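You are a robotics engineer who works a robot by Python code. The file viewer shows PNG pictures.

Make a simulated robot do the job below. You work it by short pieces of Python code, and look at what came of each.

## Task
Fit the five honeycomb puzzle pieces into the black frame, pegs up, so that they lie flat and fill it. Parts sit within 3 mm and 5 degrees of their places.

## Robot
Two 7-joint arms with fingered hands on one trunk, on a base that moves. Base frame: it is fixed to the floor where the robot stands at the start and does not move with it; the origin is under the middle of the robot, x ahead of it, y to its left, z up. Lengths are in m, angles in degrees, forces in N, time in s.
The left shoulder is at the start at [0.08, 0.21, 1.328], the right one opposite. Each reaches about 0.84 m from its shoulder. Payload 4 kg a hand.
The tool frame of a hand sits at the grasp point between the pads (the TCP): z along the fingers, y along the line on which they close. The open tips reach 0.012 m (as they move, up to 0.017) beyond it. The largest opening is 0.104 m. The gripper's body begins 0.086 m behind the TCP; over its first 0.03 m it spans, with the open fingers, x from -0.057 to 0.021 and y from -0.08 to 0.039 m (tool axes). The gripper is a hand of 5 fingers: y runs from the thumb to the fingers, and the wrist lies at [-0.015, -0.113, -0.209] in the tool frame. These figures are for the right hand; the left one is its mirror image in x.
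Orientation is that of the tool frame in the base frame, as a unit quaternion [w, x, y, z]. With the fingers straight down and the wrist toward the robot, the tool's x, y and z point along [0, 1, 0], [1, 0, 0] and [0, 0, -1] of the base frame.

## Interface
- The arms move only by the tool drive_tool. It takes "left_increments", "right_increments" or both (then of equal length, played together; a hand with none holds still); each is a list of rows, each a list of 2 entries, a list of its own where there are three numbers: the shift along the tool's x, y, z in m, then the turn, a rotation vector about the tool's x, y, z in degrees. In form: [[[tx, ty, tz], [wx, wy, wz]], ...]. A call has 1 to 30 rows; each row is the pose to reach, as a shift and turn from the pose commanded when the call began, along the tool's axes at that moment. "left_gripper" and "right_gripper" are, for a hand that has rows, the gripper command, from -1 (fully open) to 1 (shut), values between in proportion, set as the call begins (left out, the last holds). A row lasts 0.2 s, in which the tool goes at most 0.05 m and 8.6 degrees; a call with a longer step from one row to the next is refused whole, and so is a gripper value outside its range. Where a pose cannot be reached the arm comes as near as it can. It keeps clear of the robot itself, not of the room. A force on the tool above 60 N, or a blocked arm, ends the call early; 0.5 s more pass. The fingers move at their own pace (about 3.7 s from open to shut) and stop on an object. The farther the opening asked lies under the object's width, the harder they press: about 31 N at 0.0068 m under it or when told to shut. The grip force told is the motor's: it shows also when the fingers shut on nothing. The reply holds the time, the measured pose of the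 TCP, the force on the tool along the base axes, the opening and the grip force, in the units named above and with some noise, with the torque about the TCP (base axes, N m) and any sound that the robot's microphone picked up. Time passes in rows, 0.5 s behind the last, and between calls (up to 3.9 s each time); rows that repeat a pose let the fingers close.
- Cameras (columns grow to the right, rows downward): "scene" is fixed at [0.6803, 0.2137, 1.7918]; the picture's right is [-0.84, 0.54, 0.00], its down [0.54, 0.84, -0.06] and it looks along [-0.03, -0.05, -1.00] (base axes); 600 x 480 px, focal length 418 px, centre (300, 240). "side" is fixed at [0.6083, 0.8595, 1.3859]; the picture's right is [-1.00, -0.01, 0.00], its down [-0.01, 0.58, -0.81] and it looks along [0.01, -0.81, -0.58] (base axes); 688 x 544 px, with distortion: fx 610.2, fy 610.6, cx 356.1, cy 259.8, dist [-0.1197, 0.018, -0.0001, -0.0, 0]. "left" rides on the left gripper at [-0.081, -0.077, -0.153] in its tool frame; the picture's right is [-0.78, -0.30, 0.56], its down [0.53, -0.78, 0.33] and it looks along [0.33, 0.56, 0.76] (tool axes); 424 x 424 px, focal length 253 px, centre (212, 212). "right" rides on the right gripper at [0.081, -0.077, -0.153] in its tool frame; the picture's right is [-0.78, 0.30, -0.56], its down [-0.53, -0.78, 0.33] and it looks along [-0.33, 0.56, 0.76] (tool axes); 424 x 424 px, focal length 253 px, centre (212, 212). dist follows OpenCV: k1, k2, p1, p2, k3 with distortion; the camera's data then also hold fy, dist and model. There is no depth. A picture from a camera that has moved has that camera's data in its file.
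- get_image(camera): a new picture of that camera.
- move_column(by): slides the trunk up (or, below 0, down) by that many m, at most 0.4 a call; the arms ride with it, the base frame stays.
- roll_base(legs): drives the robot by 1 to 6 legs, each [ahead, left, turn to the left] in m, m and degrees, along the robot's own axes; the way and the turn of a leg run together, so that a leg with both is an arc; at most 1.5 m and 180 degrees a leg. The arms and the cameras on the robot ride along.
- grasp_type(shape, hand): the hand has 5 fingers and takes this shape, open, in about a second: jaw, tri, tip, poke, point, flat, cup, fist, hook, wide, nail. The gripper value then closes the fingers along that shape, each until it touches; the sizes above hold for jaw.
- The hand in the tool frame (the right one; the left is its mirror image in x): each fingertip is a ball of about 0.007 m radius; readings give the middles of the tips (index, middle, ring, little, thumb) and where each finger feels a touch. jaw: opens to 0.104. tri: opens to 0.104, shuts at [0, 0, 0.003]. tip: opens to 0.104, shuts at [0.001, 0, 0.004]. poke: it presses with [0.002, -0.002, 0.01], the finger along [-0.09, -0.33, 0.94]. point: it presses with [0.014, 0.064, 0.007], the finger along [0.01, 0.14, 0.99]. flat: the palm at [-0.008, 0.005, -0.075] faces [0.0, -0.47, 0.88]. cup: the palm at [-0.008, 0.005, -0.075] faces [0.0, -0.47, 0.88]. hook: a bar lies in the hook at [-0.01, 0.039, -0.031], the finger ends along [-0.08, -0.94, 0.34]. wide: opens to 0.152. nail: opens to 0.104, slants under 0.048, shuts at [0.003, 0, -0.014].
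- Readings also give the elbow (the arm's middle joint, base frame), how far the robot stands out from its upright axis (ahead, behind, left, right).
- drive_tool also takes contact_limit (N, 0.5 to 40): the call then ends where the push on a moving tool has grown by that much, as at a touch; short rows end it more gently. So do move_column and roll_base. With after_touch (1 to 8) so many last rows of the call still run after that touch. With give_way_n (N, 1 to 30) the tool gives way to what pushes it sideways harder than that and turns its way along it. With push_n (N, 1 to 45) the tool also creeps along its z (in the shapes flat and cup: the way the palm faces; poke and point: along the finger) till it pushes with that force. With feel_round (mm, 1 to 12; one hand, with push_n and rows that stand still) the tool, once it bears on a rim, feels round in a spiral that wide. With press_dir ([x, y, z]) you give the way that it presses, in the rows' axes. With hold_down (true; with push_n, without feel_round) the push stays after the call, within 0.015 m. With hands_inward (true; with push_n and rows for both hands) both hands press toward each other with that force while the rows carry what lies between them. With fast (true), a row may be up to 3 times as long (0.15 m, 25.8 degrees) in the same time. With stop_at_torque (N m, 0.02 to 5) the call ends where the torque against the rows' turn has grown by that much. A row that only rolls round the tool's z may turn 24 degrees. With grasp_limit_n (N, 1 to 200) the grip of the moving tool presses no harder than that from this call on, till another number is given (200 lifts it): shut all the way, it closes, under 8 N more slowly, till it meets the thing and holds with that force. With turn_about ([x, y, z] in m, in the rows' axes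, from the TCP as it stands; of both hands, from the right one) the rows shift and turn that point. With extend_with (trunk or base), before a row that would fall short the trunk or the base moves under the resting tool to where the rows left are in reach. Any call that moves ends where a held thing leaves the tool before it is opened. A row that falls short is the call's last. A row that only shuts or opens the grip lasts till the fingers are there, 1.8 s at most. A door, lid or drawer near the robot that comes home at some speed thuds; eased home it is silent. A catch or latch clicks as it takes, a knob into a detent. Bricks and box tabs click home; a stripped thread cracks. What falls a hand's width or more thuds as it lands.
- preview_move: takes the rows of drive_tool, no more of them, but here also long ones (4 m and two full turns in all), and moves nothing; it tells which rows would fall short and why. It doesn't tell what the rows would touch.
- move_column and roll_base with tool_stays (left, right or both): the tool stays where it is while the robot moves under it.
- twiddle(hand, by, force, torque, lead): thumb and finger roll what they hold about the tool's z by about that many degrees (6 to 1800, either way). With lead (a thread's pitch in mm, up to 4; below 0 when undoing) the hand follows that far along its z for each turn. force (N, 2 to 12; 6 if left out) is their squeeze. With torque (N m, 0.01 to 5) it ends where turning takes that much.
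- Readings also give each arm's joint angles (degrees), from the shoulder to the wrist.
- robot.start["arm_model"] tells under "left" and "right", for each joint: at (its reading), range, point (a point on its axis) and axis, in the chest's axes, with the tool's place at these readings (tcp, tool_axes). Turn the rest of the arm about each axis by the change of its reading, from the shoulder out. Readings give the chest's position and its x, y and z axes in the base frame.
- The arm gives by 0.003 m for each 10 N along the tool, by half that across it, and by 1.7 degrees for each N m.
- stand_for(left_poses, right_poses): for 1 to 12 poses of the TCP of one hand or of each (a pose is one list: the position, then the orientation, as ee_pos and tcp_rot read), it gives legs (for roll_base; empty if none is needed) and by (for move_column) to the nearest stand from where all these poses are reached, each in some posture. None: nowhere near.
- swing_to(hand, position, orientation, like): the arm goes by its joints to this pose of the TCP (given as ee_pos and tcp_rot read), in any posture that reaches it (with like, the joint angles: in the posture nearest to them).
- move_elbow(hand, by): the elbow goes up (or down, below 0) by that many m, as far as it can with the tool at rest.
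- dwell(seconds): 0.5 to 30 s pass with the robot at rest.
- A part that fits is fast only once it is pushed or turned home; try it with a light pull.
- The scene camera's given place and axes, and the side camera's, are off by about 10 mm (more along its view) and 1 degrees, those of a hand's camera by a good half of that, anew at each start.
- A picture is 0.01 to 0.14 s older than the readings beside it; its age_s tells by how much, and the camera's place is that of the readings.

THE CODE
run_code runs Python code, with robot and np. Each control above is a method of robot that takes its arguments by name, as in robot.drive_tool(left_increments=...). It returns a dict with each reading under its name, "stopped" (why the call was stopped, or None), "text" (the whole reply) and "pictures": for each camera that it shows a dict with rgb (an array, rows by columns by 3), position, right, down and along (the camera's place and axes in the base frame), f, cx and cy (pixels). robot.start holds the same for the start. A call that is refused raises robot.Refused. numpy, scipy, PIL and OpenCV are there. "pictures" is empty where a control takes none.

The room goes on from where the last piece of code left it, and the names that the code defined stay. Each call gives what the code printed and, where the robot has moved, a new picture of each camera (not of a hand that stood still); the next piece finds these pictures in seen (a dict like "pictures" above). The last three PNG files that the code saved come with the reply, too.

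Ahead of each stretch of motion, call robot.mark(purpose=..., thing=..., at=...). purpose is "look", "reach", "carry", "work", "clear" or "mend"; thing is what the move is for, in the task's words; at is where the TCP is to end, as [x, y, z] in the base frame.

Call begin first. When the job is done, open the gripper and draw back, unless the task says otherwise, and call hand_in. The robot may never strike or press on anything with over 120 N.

Request:
begin()

```text
The code runs in /workdir/runs/start0.
time_s: 0.0
left_ee_pos: [0.3808, 0.3006, 1.0922]
left_tcp_rot: [-0.001, 0.707, 0.707, -0.001]
left_ft_force: [-0.3, 0.5, 0.4]
left_torque: [0.03, -0.02, -0.02]
left_opening: 0.1037
left_finger_force: 0.1
left_shape: jaw
left_fingertips: [[-0.0063, 0.0583, 0.0028], [0.0103, 0.0592, 0.0038], [0.0287, 0.0604, -0.0002], [0.0428, 0.057, -0.019], [-0.0003, -0.0592, 0.0022]]
left_joint angles: [25.7, 17.9, 3.9, 130.6, 17.9, -114.3, -17.4]
left_elbow: [0.1467, 0.241, 1.0375]
right_ee_pos: [0.5066, -0.0329, 1.0954]
right_tcp_rot: [0.0, 0.707, 0.707, -0.001]
right_ft_force: [-0.7, -0.5, -0.1]
right_torque: [-0.01, -0.01, -0.03]
right_opening: 0.1037
right_finger_force: 0.1
right_shape: jaw
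right_fingertips: [[0.0061, 0.0584, 0.0027], [-0.0109, 0.0593, 0.0039], [-0.0289, 0.0591, 0.0], [-0.0434, 0.0575, -0.0194], [0.0003, -0.0586, 0.0022]]
right_joint angles: [-25.8, 35.8, -2.2, 101.2, -15.6, -102.9, 19.8]
right_elbow: [0.2235, -0.1413, 1.0758]
trunk travel left (down, up): [-0.703, 0.137]
robot x, y, heading: [0.004, -0.0006, 0.0]
stands out: [0.582, 0.27, 0.363, 0.295]
chest position: [0.0032, 0.0015, 1.3273]
chest axes: [[1.0, 0.0, -0.0021], [0.0, 1.0, -0.0007], [0.0021, 0.0007, 1.0]]
at 0 s; pictures: scene, right, left, side
```

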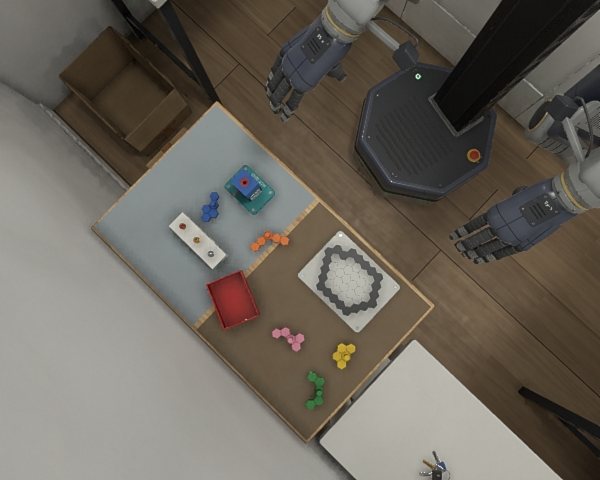

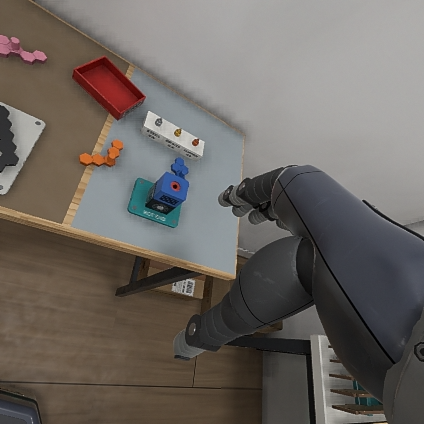

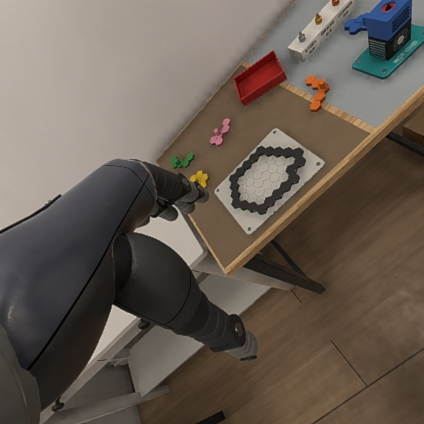

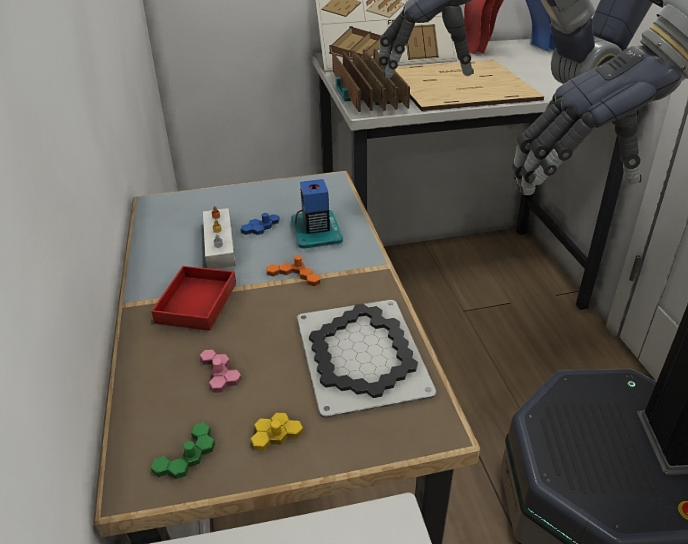

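```python
import cv2, os, json
from PIL import Image
print(robot.start.keys())
P0 = robot.start['pictures']
for k,v in P0.items():
    print(k, {a:(b if a!='rgb' else b.shape) for a,b in v.items()})
print(robot.start['arm_model'])
def crop(img, x0,y0,x1,y1, s, name):
    c = cv2.resize(np.ascontiguousarray(img[y0:y1,x0:x1]), None, fx=s, fy=s, interpolation=cv2.INTER_CUBIC)
    Image.fromarray(np.clip(c,0,255).astype(np.uint8)).save(name)
    return c
crop(P0['scene']['rgb'],180,150,420,420,4,'a.png')
crop(P0['side']['rgb'],130,170,450,500,3,'b.png')
```

```text
dict_keys(['stopped', 'text', 'time_s', 'left_ee_pos', 'left_tcp_rot', 'left_ft_force', 'left_torque', 'left_opening', 'left_finger_force', 'left_shape', 'left_fingertips', 'left_joint angles', 'left_elbow', 'right_ee_pos', 'right_tcp_rot', 'right_ft_force', 'right_torque', 'right_opening', 'right_finger_force', 'right_shape', 'right_fingertips', 'right_joint angles', 'right_elbow', 'trunk travel left (down, up)', 'robot x, y, heading', 'stands out', 'chest position', 'chest axes', 'pictures', 'arm_model'])
scene {'position': array([0.6803, 0.2137, 1.7918]), 'right': array([-0.8388,  0.5445,  0.    ]), 'down': array([ 0.5434,  0.8371, -0.0639]), 'along': array([-0.0348, -0.0536, -0.998 ]), 'f': 417.5, 'cx': 300.0, 'cy': 240.0, 'age_s': 0.089, 'rgb': (480, 600, 3)}
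right {'position': array([0.4286, 0.0477, 1.2465]), 'right': array([ 0.2976, -0.7744,  0.5582]), 'down': array([-0.7771, -0.5362, -0.3296]), 'along': array([ 0.5546, -0.3357, -0.7614]), 'f': 253.3, 'cx': 212.0, 'cy': 212.0, 'age_s': 0.026, 'rgb': (424, 424, 3)}
left {'position': array([0.3052, 0.2177, 1.2453]), 'right': array([-0.2961, -0.7765, -0.5562]), 'down': array([-0.7771,  0.5345, -0.3324]), 'along': array([ 0.5554,  0.3338, -0.7616]), 'f': 253.3, 'cx': 212.0, 'cy': 212.0, 'age_s': 0.036, 'rgb': (424, 424, 3)}
side {'position': array([0.6083, 0.8595, 1.3859]), 'right': array([-0.9999, -0.0149,  0.    ]), 'down': array([-0.0086,  0.5799, -0.8147]), 'along': array([ 0.0121, -0.8146, -0.5799]), 'f': 610.2, 'cx': 356.1, 'cy': 259.8, 'fy': 610.6, 'dist': array([-1.197e-01,  1.800e-02, -1.000e-04, -0.000e+00,  0.000e+00]), 'model': 'radial', 'age_s': 0.109, 'rgb': (544, 688, 3)}
{'left': {'at': [25.71, 17.91, 3.95, 130.63, 17.86, -114.29, -17.41], 'range': [[-107.0, 107.0], [-66.0, 124.0], [-147.0, 147.0], [2.0, 147.0], [-164.0, 164.0], [-115.0, 115.0], [-172.0, 172.0]], 'point': [[0.077, 0.209, 0.0704], [0.0771, 0.209, 0.0004], [0.1023, 0.2211, -0.0852], [0.1444, 0.2398, -0.291], [0.172, 0.2577, -0.1987], [0.2627, 0.3132, -0.0245], [0.305, 0.3133, -0.0803]], 'axis': [[-0.0021, -0.0007, 1.0], [0.4338, -0.901, 0.0003], [-0.2791, -0.1341, 0.9509], [0.4918, -0.8705, 0.0216], [-0.4442, -0.2722, -0.8536], [0.2384, -0.9543, 0.1802], [-0.6045, -0.0006, 0.7966]], 'slides': [False, False, False, False, False, False, False], 'tcp': [0.3768, 0.2984, -0.2334], 'tool_axes': [[-0.0001, 1.0, 0.0007], [1.0, 0.0001, 0.0033], [0.0033, 0.0007, -1.0]]}, 'right': {'at': [-25.8, 35.82, -2.2, 101.15, -15.58, -102.9, 19.79], 'range': [[-107.0, 107.0], [-66.0, 124.0], [-147.0, 147.0], [2.0, 147.0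], [-164.0, 164.0], [-115.0, 115.0], [-172.0, 172.0]], 'point': [[0.077, -0.211, 0.0701], [0.0771, -0.211, 0.0001], [0.1247, -0.188, -0.0727], [0.2215, -0.1421, -0.2545], [0.2656, -0.1169, -0.1706], [0.3871, -0.0496, -0.0212], [0.4294, -0.0496, -0.077]], 'axis': [[0.0021, 0.0007, -1.0], [0.4352, -0.9003, 0.0003], [0.5287, 0.2553, -0.8095], [0.4629, -0.8861, 0.0228], [0.5958, 0.3301, 0.7321], [0.2696, -0.9409, 0.2048], [0.6044, -0.0002, -0.7967]], 'slides': [False, False, False, False, False, False, False], 'tcp': [0.5013, -0.0346, -0.2301], 'tool_axes': [[0.0001, 1.0, -0.0002], [1.0, -0.0001, 0.0032], [0.0032, -0.0002, -1.0]]}}
at 0 s; pictures: a.png, b.png
```

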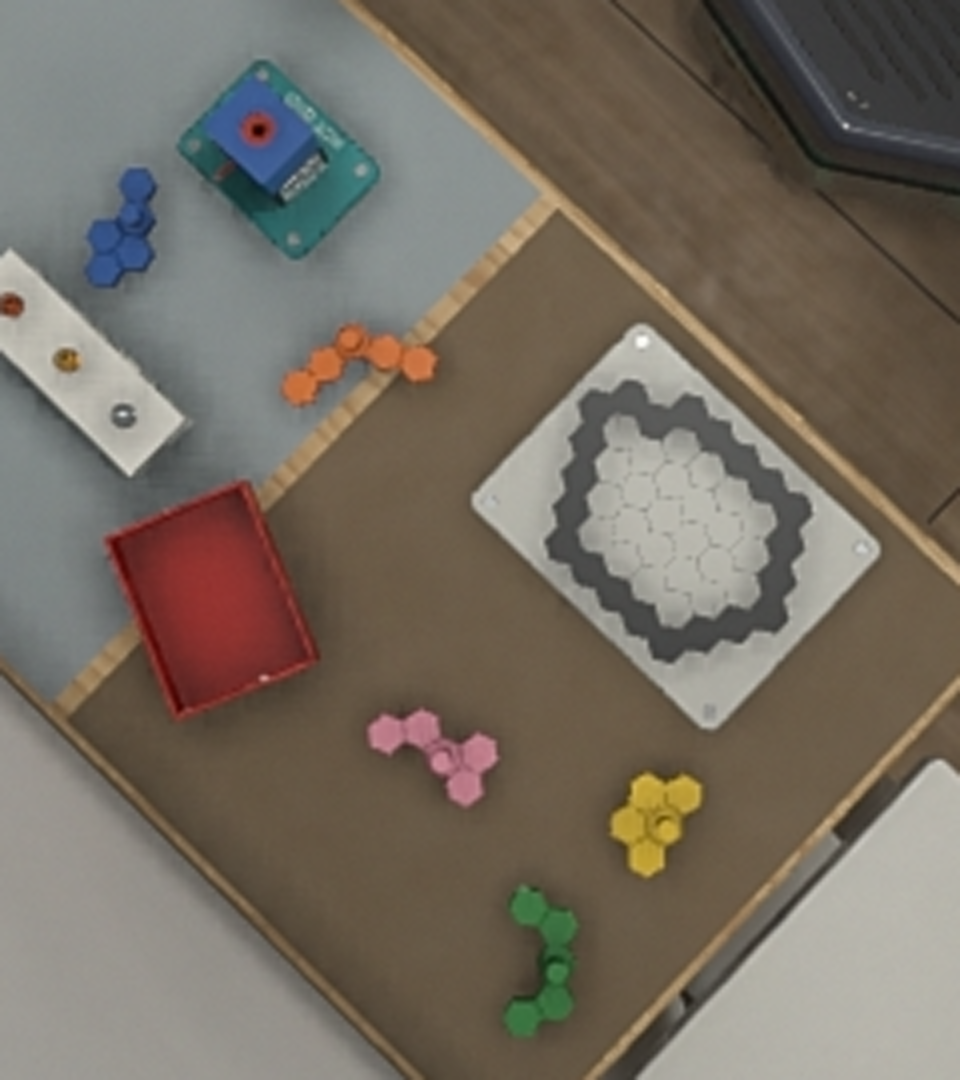

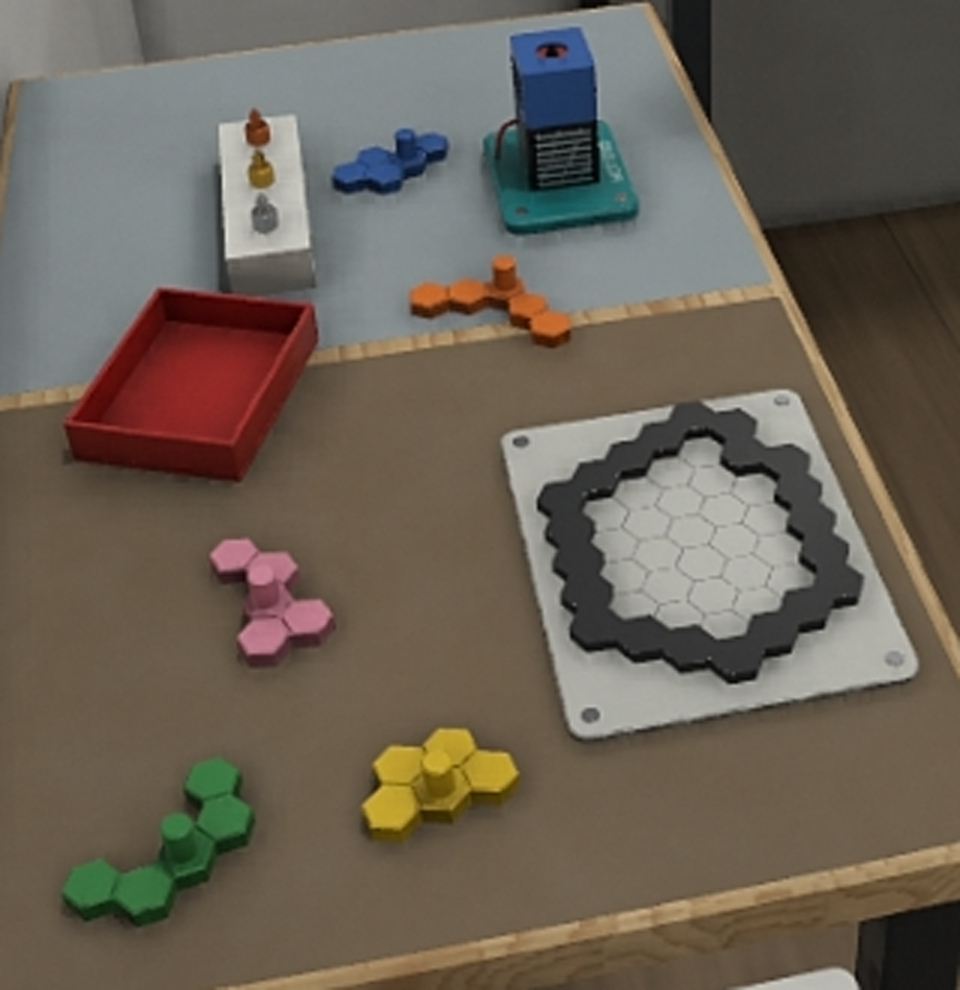

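```python
from scipy.spatial.transform import Rotation as Rot
def grab(cam, n=8):
    ims=[]; ps=[]
    for i in range(n):
        r = robot.get_image(camera=cam)
        p = r['pictures'][cam]; ims.append(p['rgb'].astype(np.float32)); ps.append(p)
    o = dict(ps[-1]); o['rgb']=np.mean(ims,0)
    for k in ['position','right','down','along']:
        o[k]=np.mean([p[k] for p in ps],0)
    o['sd']=float(np.std(ims,0).mean())
    return o
A = {c:grab(c,12) for c in ['scene','side','left','right']}
for c in A: print(c, A[c]['sd'], A[c]['position'], A[c]['along'])
r=robot.get_image(camera='scene'); print(r.keys(), r['text'])
crop(A['scene']['rgb'],290,222,410,342,8,'a.png')
crop(A['side']['rgb'],290,290,445,425,7,'b.png')
crop(A['left']['rgb'],150,0,424,280,4,'c.png')
```

```text
scene 0.7168993949890137 [0.6803 0.2137 1.7918] [-0.0348 -0.0536 -0.998 ]
side 0.7162183523178101 [0.6083 0.8595 1.3859] [ 0.0121 -0.8146 -0.5799]
left 5.034549713134766 [0.3052 0.2177 1.2453] [ 0.5554  0.3338 -0.7616]
right 5.920699596405029 [0.4286 0.0477 1.2465] [ 0.5546 -0.3357 -0.7614]
dict_keys(['stopped', 'text', 'taken', 'pictures']) taken
at 0 s; pictures: a.png, b.png, c.png
```

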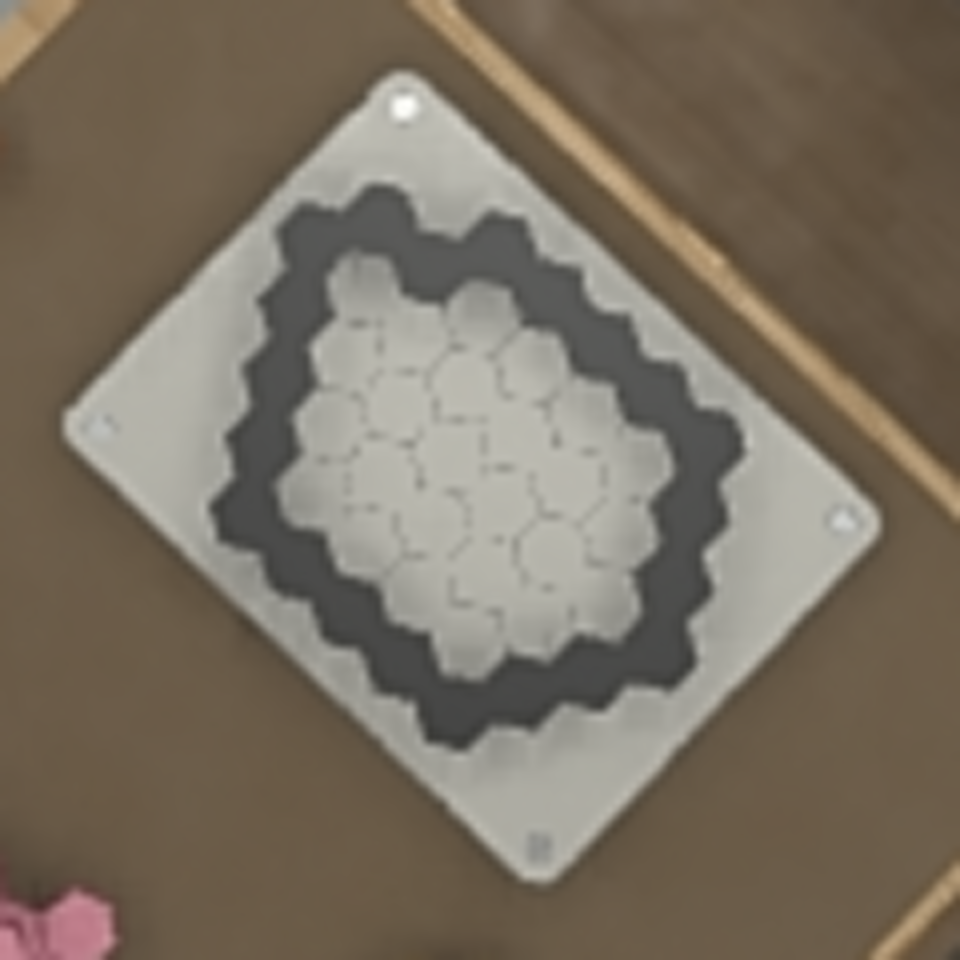

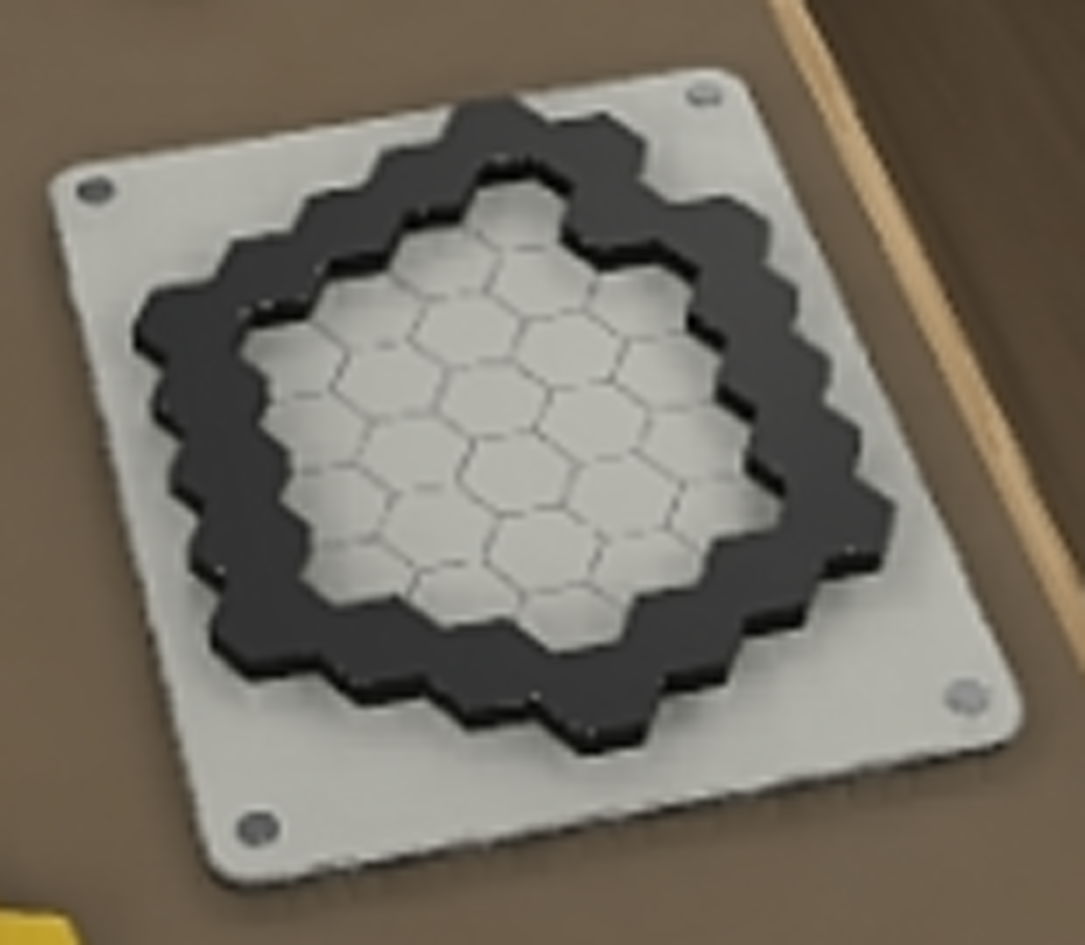

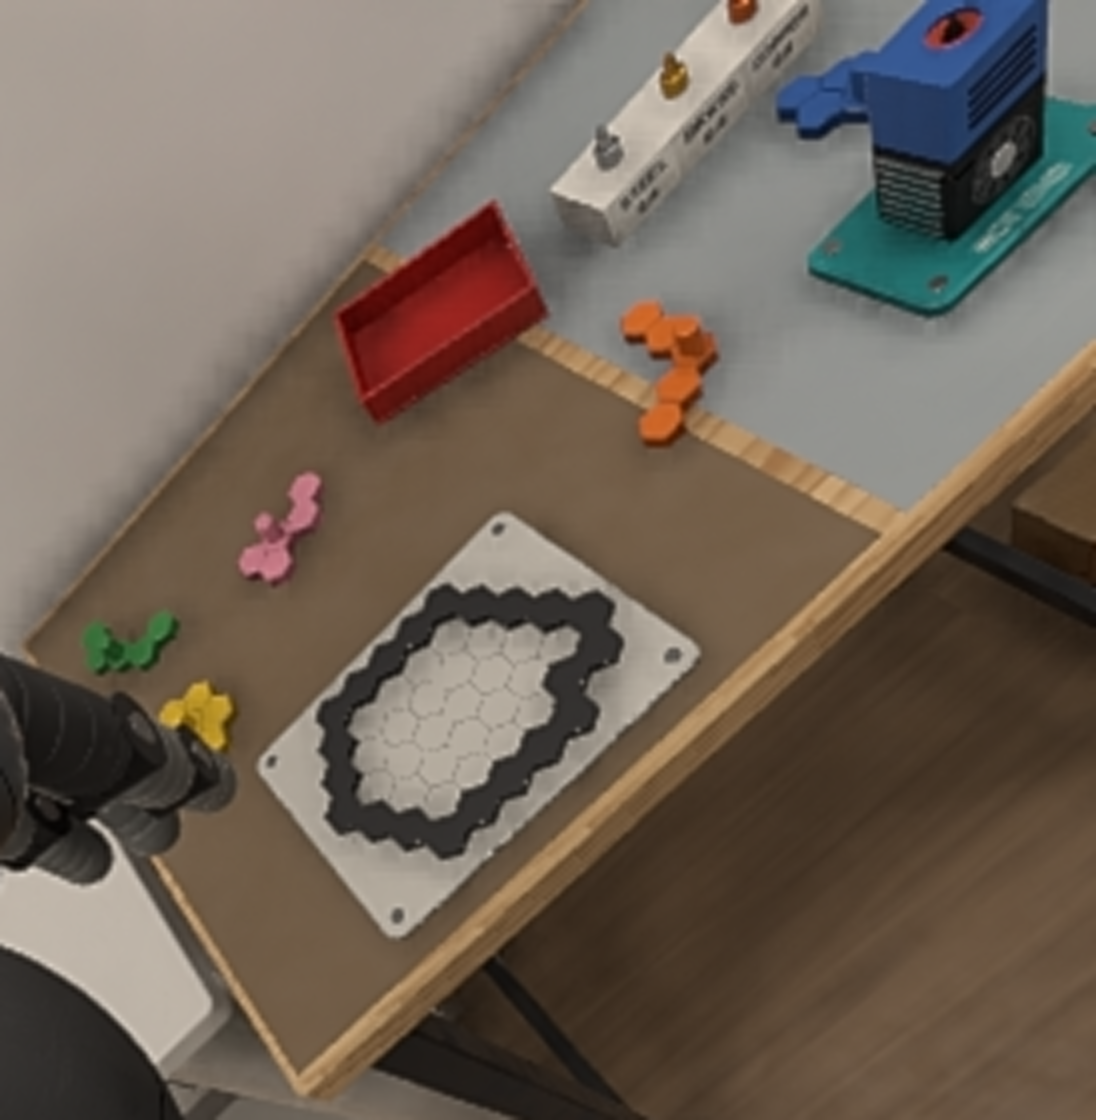

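```python
from scipy.optimize import least_squares
class Cam:
    def __init__(s,p):
        s.t=np.array(p['position'],float)
        R=np.array([p['right'],p['down'],p['along']],float).T
        u,_,vt=np.linalg.svd(R); s.R=u@vt
        s.fx=p['f']; s.fy=p.get('fy',p['f']); s.cx=p['cx']; s.cy=p['cy']; s.d=np.array(p.get('dist',np.zeros(5)),float)
    def mod(s,x):
        import copy
        c=copy.copy(s); c.t=s.t+s.R@np.array(x[:3]); c.R=s.R@Rot.from_rotvec(x[3:6]).as_matrix(); return c
    # pixel coords: continuous, pixel i covers [i,i+1]
    def proj(s,P):
        P=np.asarray(P,float); q=(P-s.t)@s.R
        x=q[...,0]/q[...,2]; y=q[...,1]/q[...,2]; r2=x*x+y*y; k1,k2,p1,p2,k3=s.d
        g=1+k1*r2+k2*r2**2+k3*r2**3
        xd=x*g+2*p1*x*y+p2*(r2+2*x*x); yd=y*g+p1*(r2+2*y*y)+2*p2*x*y
        return np.stack([s.fx*xd+s.cx,s.fy*yd+s.cy],-1)
    def ray(s,uv):
        uv=np.asarray(uv,float); xd=(uv[...,0]-s.cx)/s.fx; yd=(uv[...,1]-s.cy)/s.fy
        x=xd.copy();y=yd.copy();k1,k2,p1,p2,k3=s.d
        for i in range(15):
            r2=x*x+y*y; g=1+k1*r2+k2*r2**2+k3*r2**3
            x=(xd-(2*p1*x*y+p2*(r2+2*x*x)))/g; y=(yd-(p1*(r2+2*y*y)+2*p2*x*y))/g
        d=np.stack([x,y,np.ones_like(x)],-1)@s.R.T
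        return d/np.linalg.norm(d,axis=-1,keepdims=True)
    def onz(s,uv,z):
        d=s.ray(uv); return s.t+d*((z-s.t[2])/d[...,2])[...,None]
C0={c:Cam(A[c]) for c in A}
def tri(obs,C):
    M=np.zeros((3,3));b=np.zeros(3)
    for c,uv in obs.items():
        d=C[c].ray(uv); Q=np.eye(3)-np.outer(d,d); M+=Q;b+=Q@C[c].t
    return np.linalg.solve(M,b)
sc=lambda x,y:(290+x/8,222+y/8); sd=lambda x,y:(290+x/7,290+y/7); lf=lambda x,y:(150+x/4,y/4)
OBS={'s1':dict(scene=sc(404,106),side=sd(703,96),left=lf(673,655)),
's2':dict(scene=sc(843,521),side=sd(966,697),left=lf(398,916)),
's3':dict(scene=sc(539,848),side=sd(258,828),left=lf(272,762)),
's4':dict(scene=sc(100,428),side=sd(95,190),left=lf(499,528))}
for k,o in OBS.items():
    p=tri(o,C0); print(k,p.round(4),{c:(C0[c].proj(p)-o[c]).round(1) for c in o})
crop(A['right']['rgb'],0,20,260,290,4,'c.png')
crop(A['scene']['rgb'],160,155,310,345,6,'a.png')
crop(A['side']['rgb'],120,160,400,340,4,'b.png')
```

```text
s1 [0.5647 0.1898 0.8325] {'scene': array([-4.1, -4.6]), 'side': array([3.4, 0.3]), 'left': array([-7.9,  3.5])}
s2 [0.5262 0.3547 0.8329] {'scene': array([-5.3, -5.3]), 'side': array([2.4, 1.7]), 'left': array([-7.3,  3.3])}
s3 [0.6487 0.3842 0.8313] {'scene': array([-4.9, -5.9]), 'side': array([0.8, 1.7]), 'left': array([-6.3,  3.3])}
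s4 [0.6878 0.2184 0.8303] {'scene': array([-4.1, -5.3]), 'side': array([2.2, 0.5]), 'left': array([-6.7,  3.9])}
at 0 s; pictures: c.png, a.png, b.png
```

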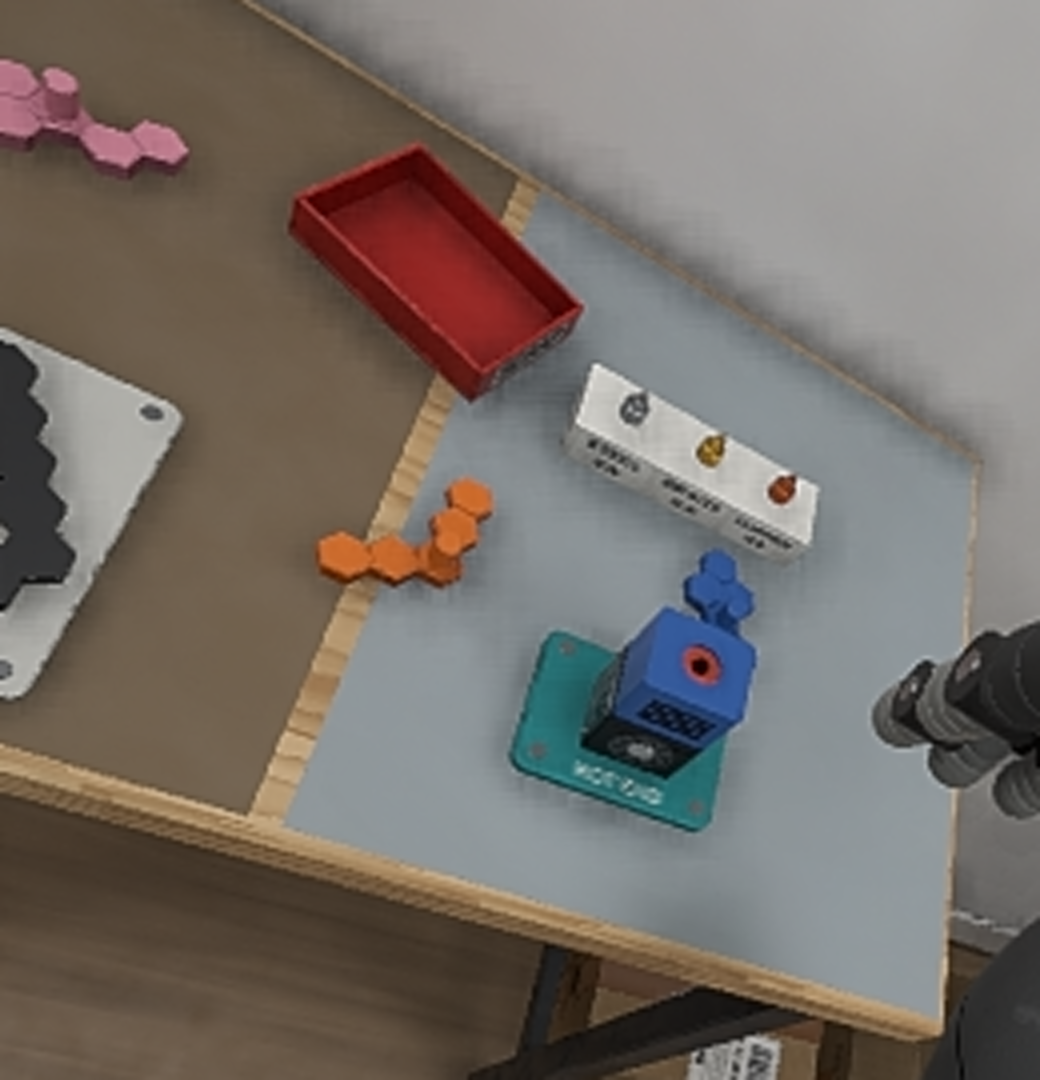

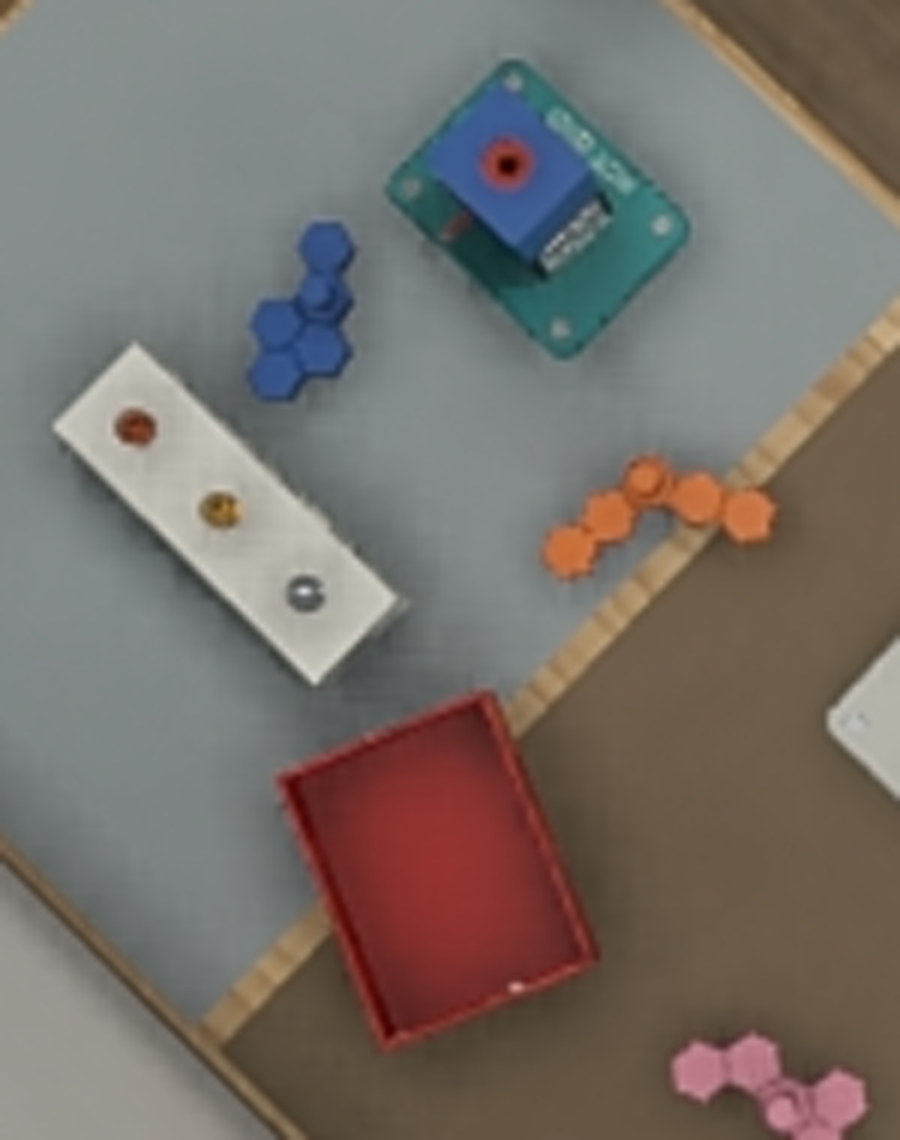

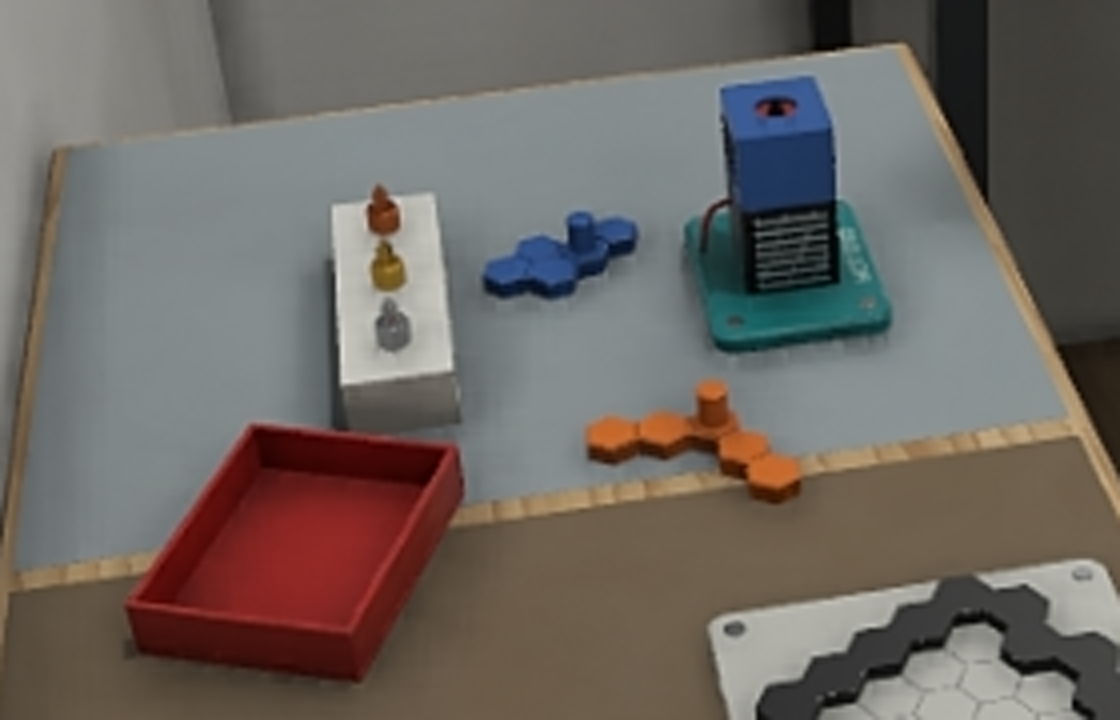

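```python
S0=robot.start
def Rq(q): return Rot.from_quat([q[1],q[2],q[3],q[0]]).as_matrix()
def tips(S,h): return np.array(S[h+'_ee_pos'])+np.array(S[h+'_fingertips'])@Rq(S[h+'_tcp_rot']).T
def view(img,x0,y0,x1,y1,s,pts=(),lines=(),rad=None,name=None,gamma=1):
    c = cv2.resize(np.ascontiguousarray(img[y0:y1,x0:x1]).astype(np.float32), None, fx=s, fy=s, interpolation=cv2.INTER_CUBIC)
    c=np.ascontiguousarray((255*(np.clip(c,0,255)/255)**gamma).astype(np.uint8))
    for i,p in enumerate(pts):
        q=((np.array(p)-[x0,y0])*s-0.5)
        cv2.circle(c,(int(q[0]*16),int(q[1]*16)),int(16*(2 if rad is None else rad[i]*s)),(255,0,0),1,cv2.LINE_AA,4)
    for l in lines:
        q=((np.array(l)-[x0,y0])*s-0.5)
        cv2.polylines(c,[(q*16).astype(np.int32)],False,(0,255,255),1,cv2.LINE_AA,4)
    if name: Image.fromarray(c).save(name)
    return c
def tipview(cam,c,img,T,box,s):
    uv=c.proj(T); rad=0.007*c.fx/((T-c.t)@c.R[:,2])
    return view(img,*box,s,uv,rad=rad,gamma=0.7)
TL=tips(S0,'left');TR=tips(S0,'right');TT=np.vstack([TL,TR])
a=np.hstack([tipview('scene',C0['scene'],A['scene']['rgb'],TT,(255,45,355,135),7),tipview('scene',C0['scene'],A['scene']['rgb'],TT,(435,190,535,280),7)])
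Image.fromarray(a).save('a.png')
a=np.hstack([tipview('',C0['side'],A['side']['rgb'],TT,(365,0,485,100),5),tipview('',C0['side'],A['side']['rgb'],TT,(500,110,660,210),5)])
Image.fromarray(a).save('b.png')
a=np.hstack([tipview('',C0['left'],A['left']['rgb'],TL,(140,160,280,380),5),tipview('',C0['right'],A['right']['rgb'],TR,(150,160,290,380),5)])
Image.fromarray(a).save('c.png')
```

```text
at 0 s; pictures: a.png, b.png, c.png
```

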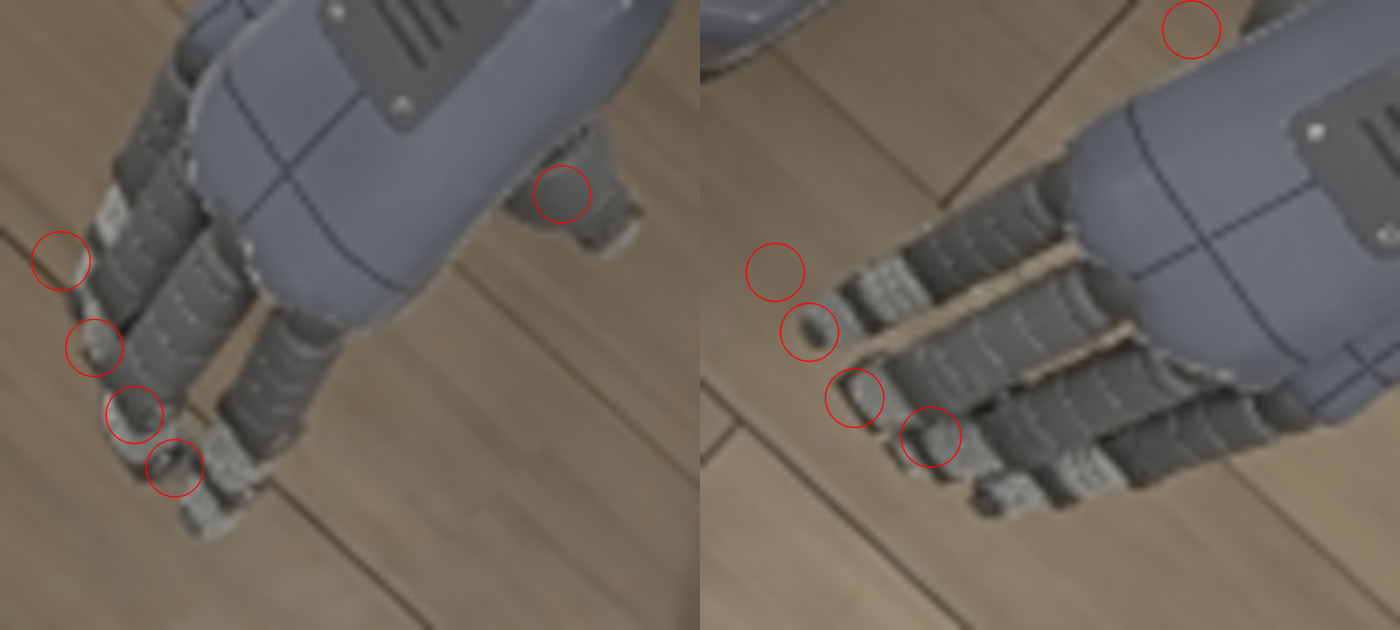

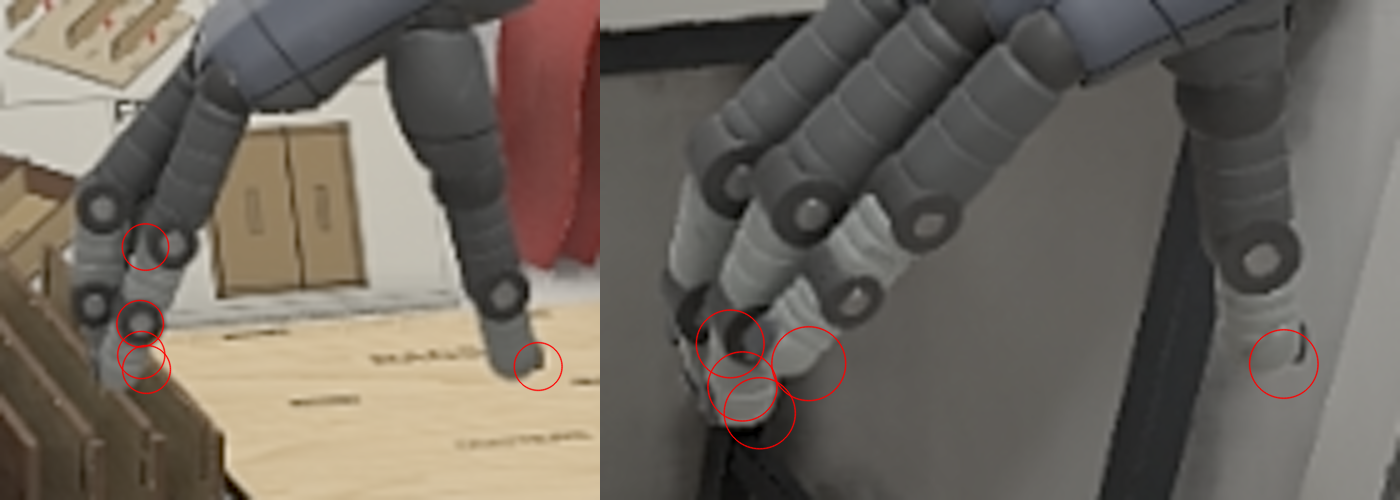

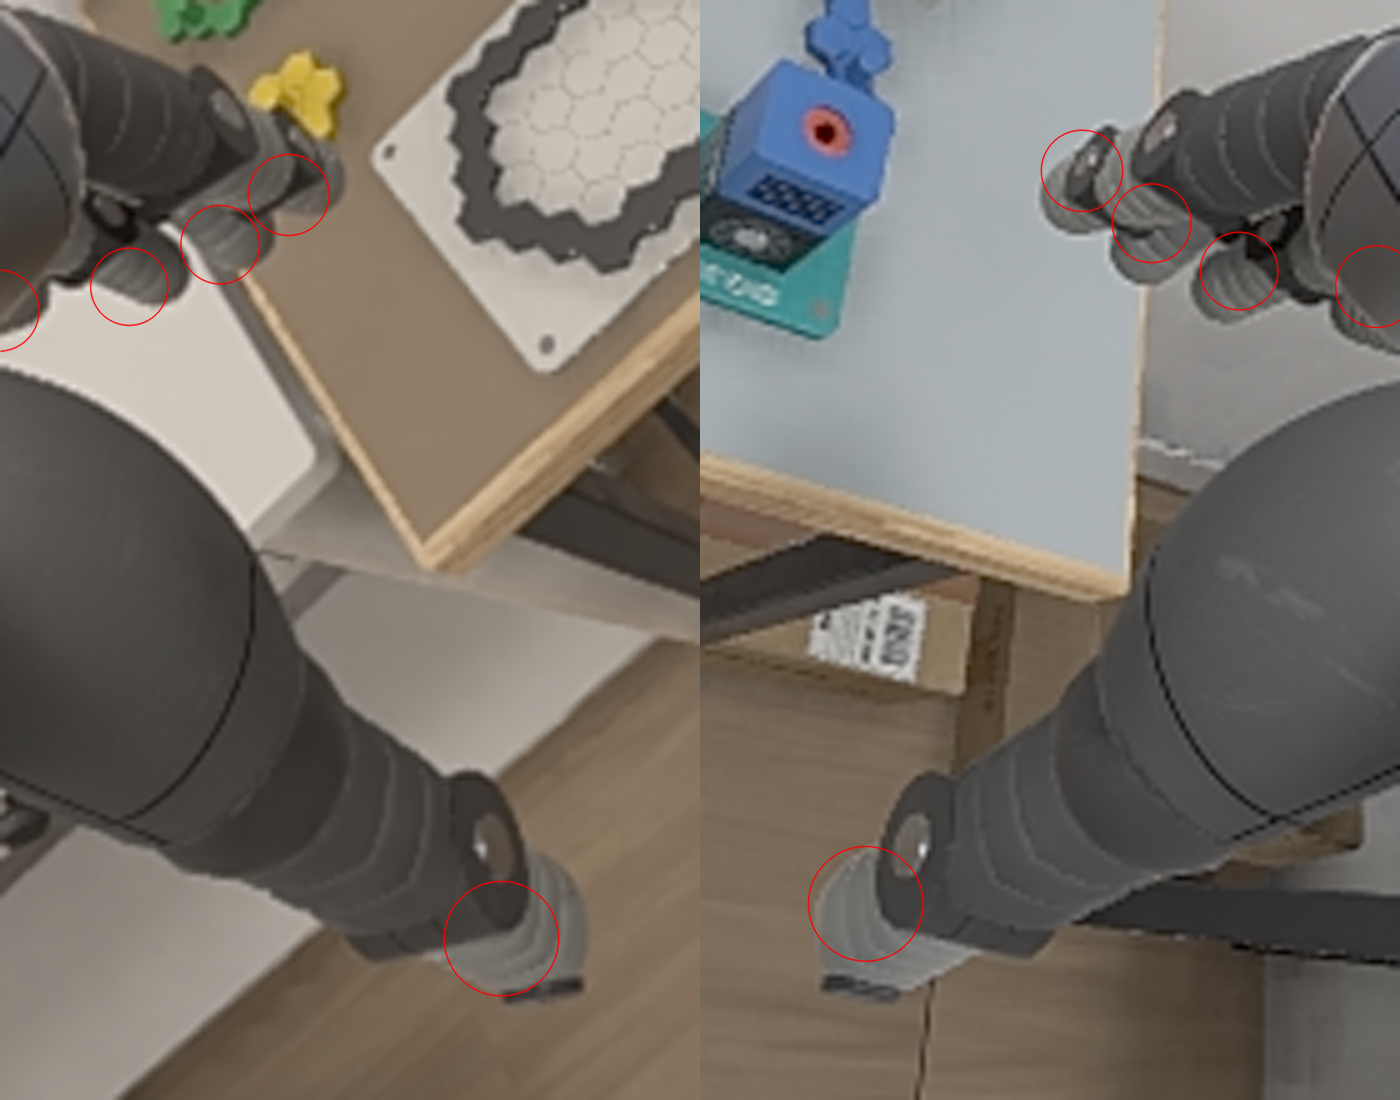

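```python
rt=lambda x,y:(x/4,20+y/4); sc2=lambda x,y:(160+x/6,155+y/6); sd2=lambda x,y:(120+x/4,160+y/4)
OBS['s4']['right']=rt(152,412); OBS['s1']['right']=rt(0,670)
OBS.update({
'hole':dict(scene=sc2(508,165),side=sd2(776,108),right=rt(701,666),left=lf(953,28)),
'h1':dict(scene=sc2(661,224),side=sd2(867,303),right=rt(537,750),left=lf(938,283)),
'h2':dict(scene=sc2(560,329),side=sd2(736,321),right=rt(567,648),left=lf(832,248)),
'h3':dict(scene=sc2(513,82),right=rt(697,807)),
'w1':dict(scene=sc2(316,685),side=sd2(341,386),right=rt(594,364),left=lf(551,189)),
'w2':dict(scene=sc2(398,600),side=sd2(455,373),right=rt(573,424),left=lf(605,209)),
'w3':dict(scene=sc2(135,342),side=sd2(434,194),right=rt(811,546)),
'w4':dict(scene=sc2(53,427),side=sd2(332,205),right=rt(818,486)),
'r1':dict(scene=sc2(492,690),side=sd2(458,446),right=rt(484,374),left=lf(548,314)),
'r2':dict(scene=sc2(277,777),side=sd2(251,425),right=rt(582,306),left=lf(495,202)),
'r3':dict(scene=sc2(386,1050),side=sd2(128,604),right=rt(419,146),left=lf(335,316)),
'r4':dict(scene=sc2(598,960),side=sd2(356,629),right=rt(295,199)),
't1':dict(scene=(434,306),side=(479,451),left=(140+420/5,160+552/5)),
't2':dict(scene=(218,101),side=sd2(905,44),right=(150+430/5,160+578/5)),
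't3':dict(scene=(91,228),side=sd2(55,147),right=rt(981,458)),
't4':dict(scene=(307,442),side=(94,523),left=lf(22,643)),
})
TIPOBS=[('scene',TR[0],(284.9,117.9)),('scene',TR[4],(342.1,77.6)),('scene',TL[0],(453,236)),('scene',TL[3],(477.4,260.3)),
('side',TR[4],(467.8,71)),('side',TR[0],(389.4,74)),('side',TL[4],(633,178)),('side',TL[3],(539,178)),('side',TL[2],(528.4,188.8)),
('left',TL[0],(201,195.6)),('left',TL[1],(187,206.2)),('left',TL[2],(169.4,213.6)),('left',TL[4],(246,345)),
('right',TR[0],(226.2,199)),('right',TR[1],(240,209.2)),('right',TR[2],(256.4,217.2)),('right',TR[4],(184,345))]
cn=['scene','side','left','right']; keys=list(OBS)
def res(x):
    C={c:C0[c].mod(x[6*i:6*i+6]) for i,c in enumerate(cn)}
    P=dict(zip(keys,x[24:].reshape(-1,3))); r=[]
    for k in keys:
        for c,uv in OBS[k].items(): r+=list((C[c].proj(P[k])-uv)/(0.3 if k[0] in 'sh' else 0.6 if k[0]!='t' else 1.0))
    for c,p,uv in TIPOBS: r+=list((C[c].proj(p)-uv)/1.5)
    for i,c in enumerate(cn):
        k=1 if i<2 else 0.55
        r+=list(x[6*i:6*i+3]/(np.array([.007,.007,.012])*k))+list(x[6*i+3:6*i+6]/(0.012*k))
    for g in (['s1','s2','s3','s4'],['t1','t2','t3','t4'],['w1','w2','w3','w4'],['r1','r2','r3','r4'],['h1','h2','h3']):
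        z=np.array([P[k][2] for k in g]); r+=list((z-z.mean())/0.0003)
    return np.array(r)
x0=np.r_[np.zeros(24),np.ravel([tri(OBS[k],C0) for k in keys])]
s=least_squares(res,x0,loss='soft_l1'); print(s.cost,len(s.fun))
X=s.x; C1={c:C0[c].mod(X[6*i:6*i+6]) for i,c in enumerate(cn)}
cov=np.linalg.inv(s.jac.T@s.jac); sdv=np.sqrt(np.diag(cov))
for i,c in enumerate(cn): print(c,(X[6*i:6*i+3]*1000).round(1),np.degrees(X[6*i+3:6*i+6]).round(2))
PT=dict(zip(keys,X[24:].reshape(-1,3)))
for j,k in enumerate(keys): print(k,PT[k].round(4),(sdv[24+3*j:27+3*j]*1000).round(1),{c:(C1[c].proj(PT[k])-o).round(1).tolist() for c,o in OBS[k].items()})
for c,p,uv in TIPOBS: print(c,(C1[c].proj(p)-uv).round(1))
def rect(cam,img,x0,x1,y0,y1,z,res_=0.0005):
    # picture: up = +x, left = +y
    xs=np.arange(x1,x0,-res_)-res_/2; ys=np.arange(y1,y0,-res_)-res_/2
    G=np.stack([*np.meshgrid(xs,ys,indexing='ij'),np.full((len(xs),len(ys)),z)],-1)
    uv=(cam.proj(G)-0.5).astype(np.float32)
    return np.clip(cv2.remap(img.astype(np.float32),uv[...,0],uv[...,1],cv2.INTER_CUBIC),0,255).astype(np.uint8)
z=PT['s1'][2]+0.004
Image.fromarray(rect(C1['scene'],A['scene']['rgb'],0.47,0.92,-0.12,0.48,z)).save('a.png')
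Image.fromarray(rect(C1['side'],A['side']['rgb'],0.47,0.92,-0.12,0.48,z)).save('b.png')
```

```text
37.3854528808544 215
scene [ 1.1 -5.1 13.4] [ 0.65 -0.9   0.07]
side [-2.6  2.6  0.6] [0.06 0.43 0.69]
left [-2.1  0.9  1.1] [-0.5  -0.32 -0.12]
right [ 0.6 -4.1 -4.3] [ 0.02 -0.13  0.2 ]
s1 [0.5658 0.1825 0.8244] [1.2 1.  1.8] {'scene': [0.0, 0.1], 'side': [-0.1, -0.2], 'left': [0.1, -0.0], 'right': [-0.1, 0.0]}
s2 [0.5268 0.3483 0.8245] [1.2 1.2 1.8] {'scene': [-0.1, -0.0], 'side': [0.1, 0.0], 'left': [-0.0, -0.1]}
s3 [0.6494 0.3776 0.8246] [1.6 1.3 1.8] {'scene': [-0.1, -0.2], 'side': [0.0, 0.1], 'left': [0.0, -0.0]}
s4 [0.6887 0.2118 0.8245] [1.6 1.1 1.8] {'scene': [0.0, -0.1], 'side': [-0.1, -0.1], 'left': [-0.2, 0.1], 'right': [-0.0, 0.1]}
hole [ 0.6837 -0.021   0.9035] [1.5 1.3 1.7] {'scene': [-0.1, -0.1], 'side': [0.2, 0.0], 'right': [0.1, -0.3], 'left': [0.1, 0.1]}
h1 [0.6473 0.0117 0.8292] [1.4 1.2 1.9] {'scene': [0.1, 0.1], 'side': [0.1, 0.1], 'right': [0.2, -0.1], 'left': [0.1, -0.1]}
h2 [0.7012 0.0245 0.8292] [1.6 1.3 1.9] {'scene': [0.2, -0.0], 'side': [-0.1, 0.0], 'right': [-0.1, -0.1], 'left': [0.1, -0.2]}
h3 [ 0.6655 -0.0666  0.8292] [1.6 1.5 2. ] {'scene': [-0.1, 0.1], 'right': [-0.0, 0.1]}
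w1 [0.8498 0.0898 0.8433] [2.3 1.5 2.1] {'scene': [-0.1, -0.2], 'side': [0.0, -0.1], 'right': [0.3, -0.2], 'left': [-0.0, 0.6]}
w2 [0.8067 0.0801 0.8433] [2.1 1.5 2.1] {'scene': [0.2, -0.1], 'side': [-0.1, -0.5], 'right': [0.4, -0.1], 'left': [-0.1, 0.9]}
w3 [ 0.8389 -0.0568  0.8433] [2.3 1.9 2.1] {'scene': [-0.1, -0.0], 'side': [-0.1, -0.3], 'right': [-0.4, 0.1]}
w4 [ 0.8819 -0.0461  0.8433] [2.5 2.  2.1] {'scene': [-0.0, 0.1], 'side': [-0.1, 0.3], 'right': [0.1, 0.3]}
r1 [0.7974 0.1265 0.8409] [2.2 1.6 2.1] {'scene': [-0.8, -0.0], 'side': [0.4, 0.1], 'right': [-0.6, 0.5], 'left': [-2.7, -6.6]}
r2 [0.8806 0.112  0.8408] [2.4 1.6 2.1] {'scene': [0.3, 0.3], 'side': [0.1, -0.1], 'right': [0.2, 0.1], 'left': [-0.1, -0.2]}
r3 [0.8997 0.2184 0.8408] [2.6 1.6 2.1] {'scene': [0.2, -0.2], 'side': [0.0, 0.0], 'right': [0.1, -0.5], 'left': [0.1, -0.2]}
r4 [0.8161 0.2326 0.841 ] [2.2 1.5 2.1] {'scene': [-0.1, -0.4], 'side': [-0.2, 0.6], 'right': [-0.0, 0.3]}
t1 [0.4769 0.4342 0.8168] [1.7 1.9 2.3] {'scene': [0.1, 0.9], 'side': [-0.5, -0.5], 'left': [0.3, 2.9]}
t2 [ 0.6361 -0.2456  0.8169] [2.5 3.5 2.4] {'scene': [-1.7, 0.4], 'side': [-0.2, 0.3], 'right': [-0.7, 2.3]}
t3 [ 1.0432 -0.1496  0.8168] [3.7 3.2 2.4] {'scene': [-0.1, 0.0], 'side': [0.1, -0.2], 'right': [-0.3, -0.1]}
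t4 [0.8843 0.5287 0.8168] [3.2 2.3 2.4] {'scene': [-0.5, 1.0], 'side': [0.2, -0.3], 'left': [-0.2, 0.9]}
scene [ 0.5 -0.2]
scene [-0.6  0.2]
scene [2.3 0.3]
scene [1.1 0.3]
side [-0.4 -0.1]
side [-0.2 -1.7]
side [ 0.1 -0.3]
side [-0.3  0.5]
side [ 0.5 -0.2]
left [0.6 0.1]
left [ 0.7 -0.5]
left [0.1 0.5]
left [-1.  -0.4]
right [-0.3  0.2]
right [-0.3  0.1]
right [0.5 1.4]
right [-0. -1.]
at 0 s; pictures: a.png, b.png
```

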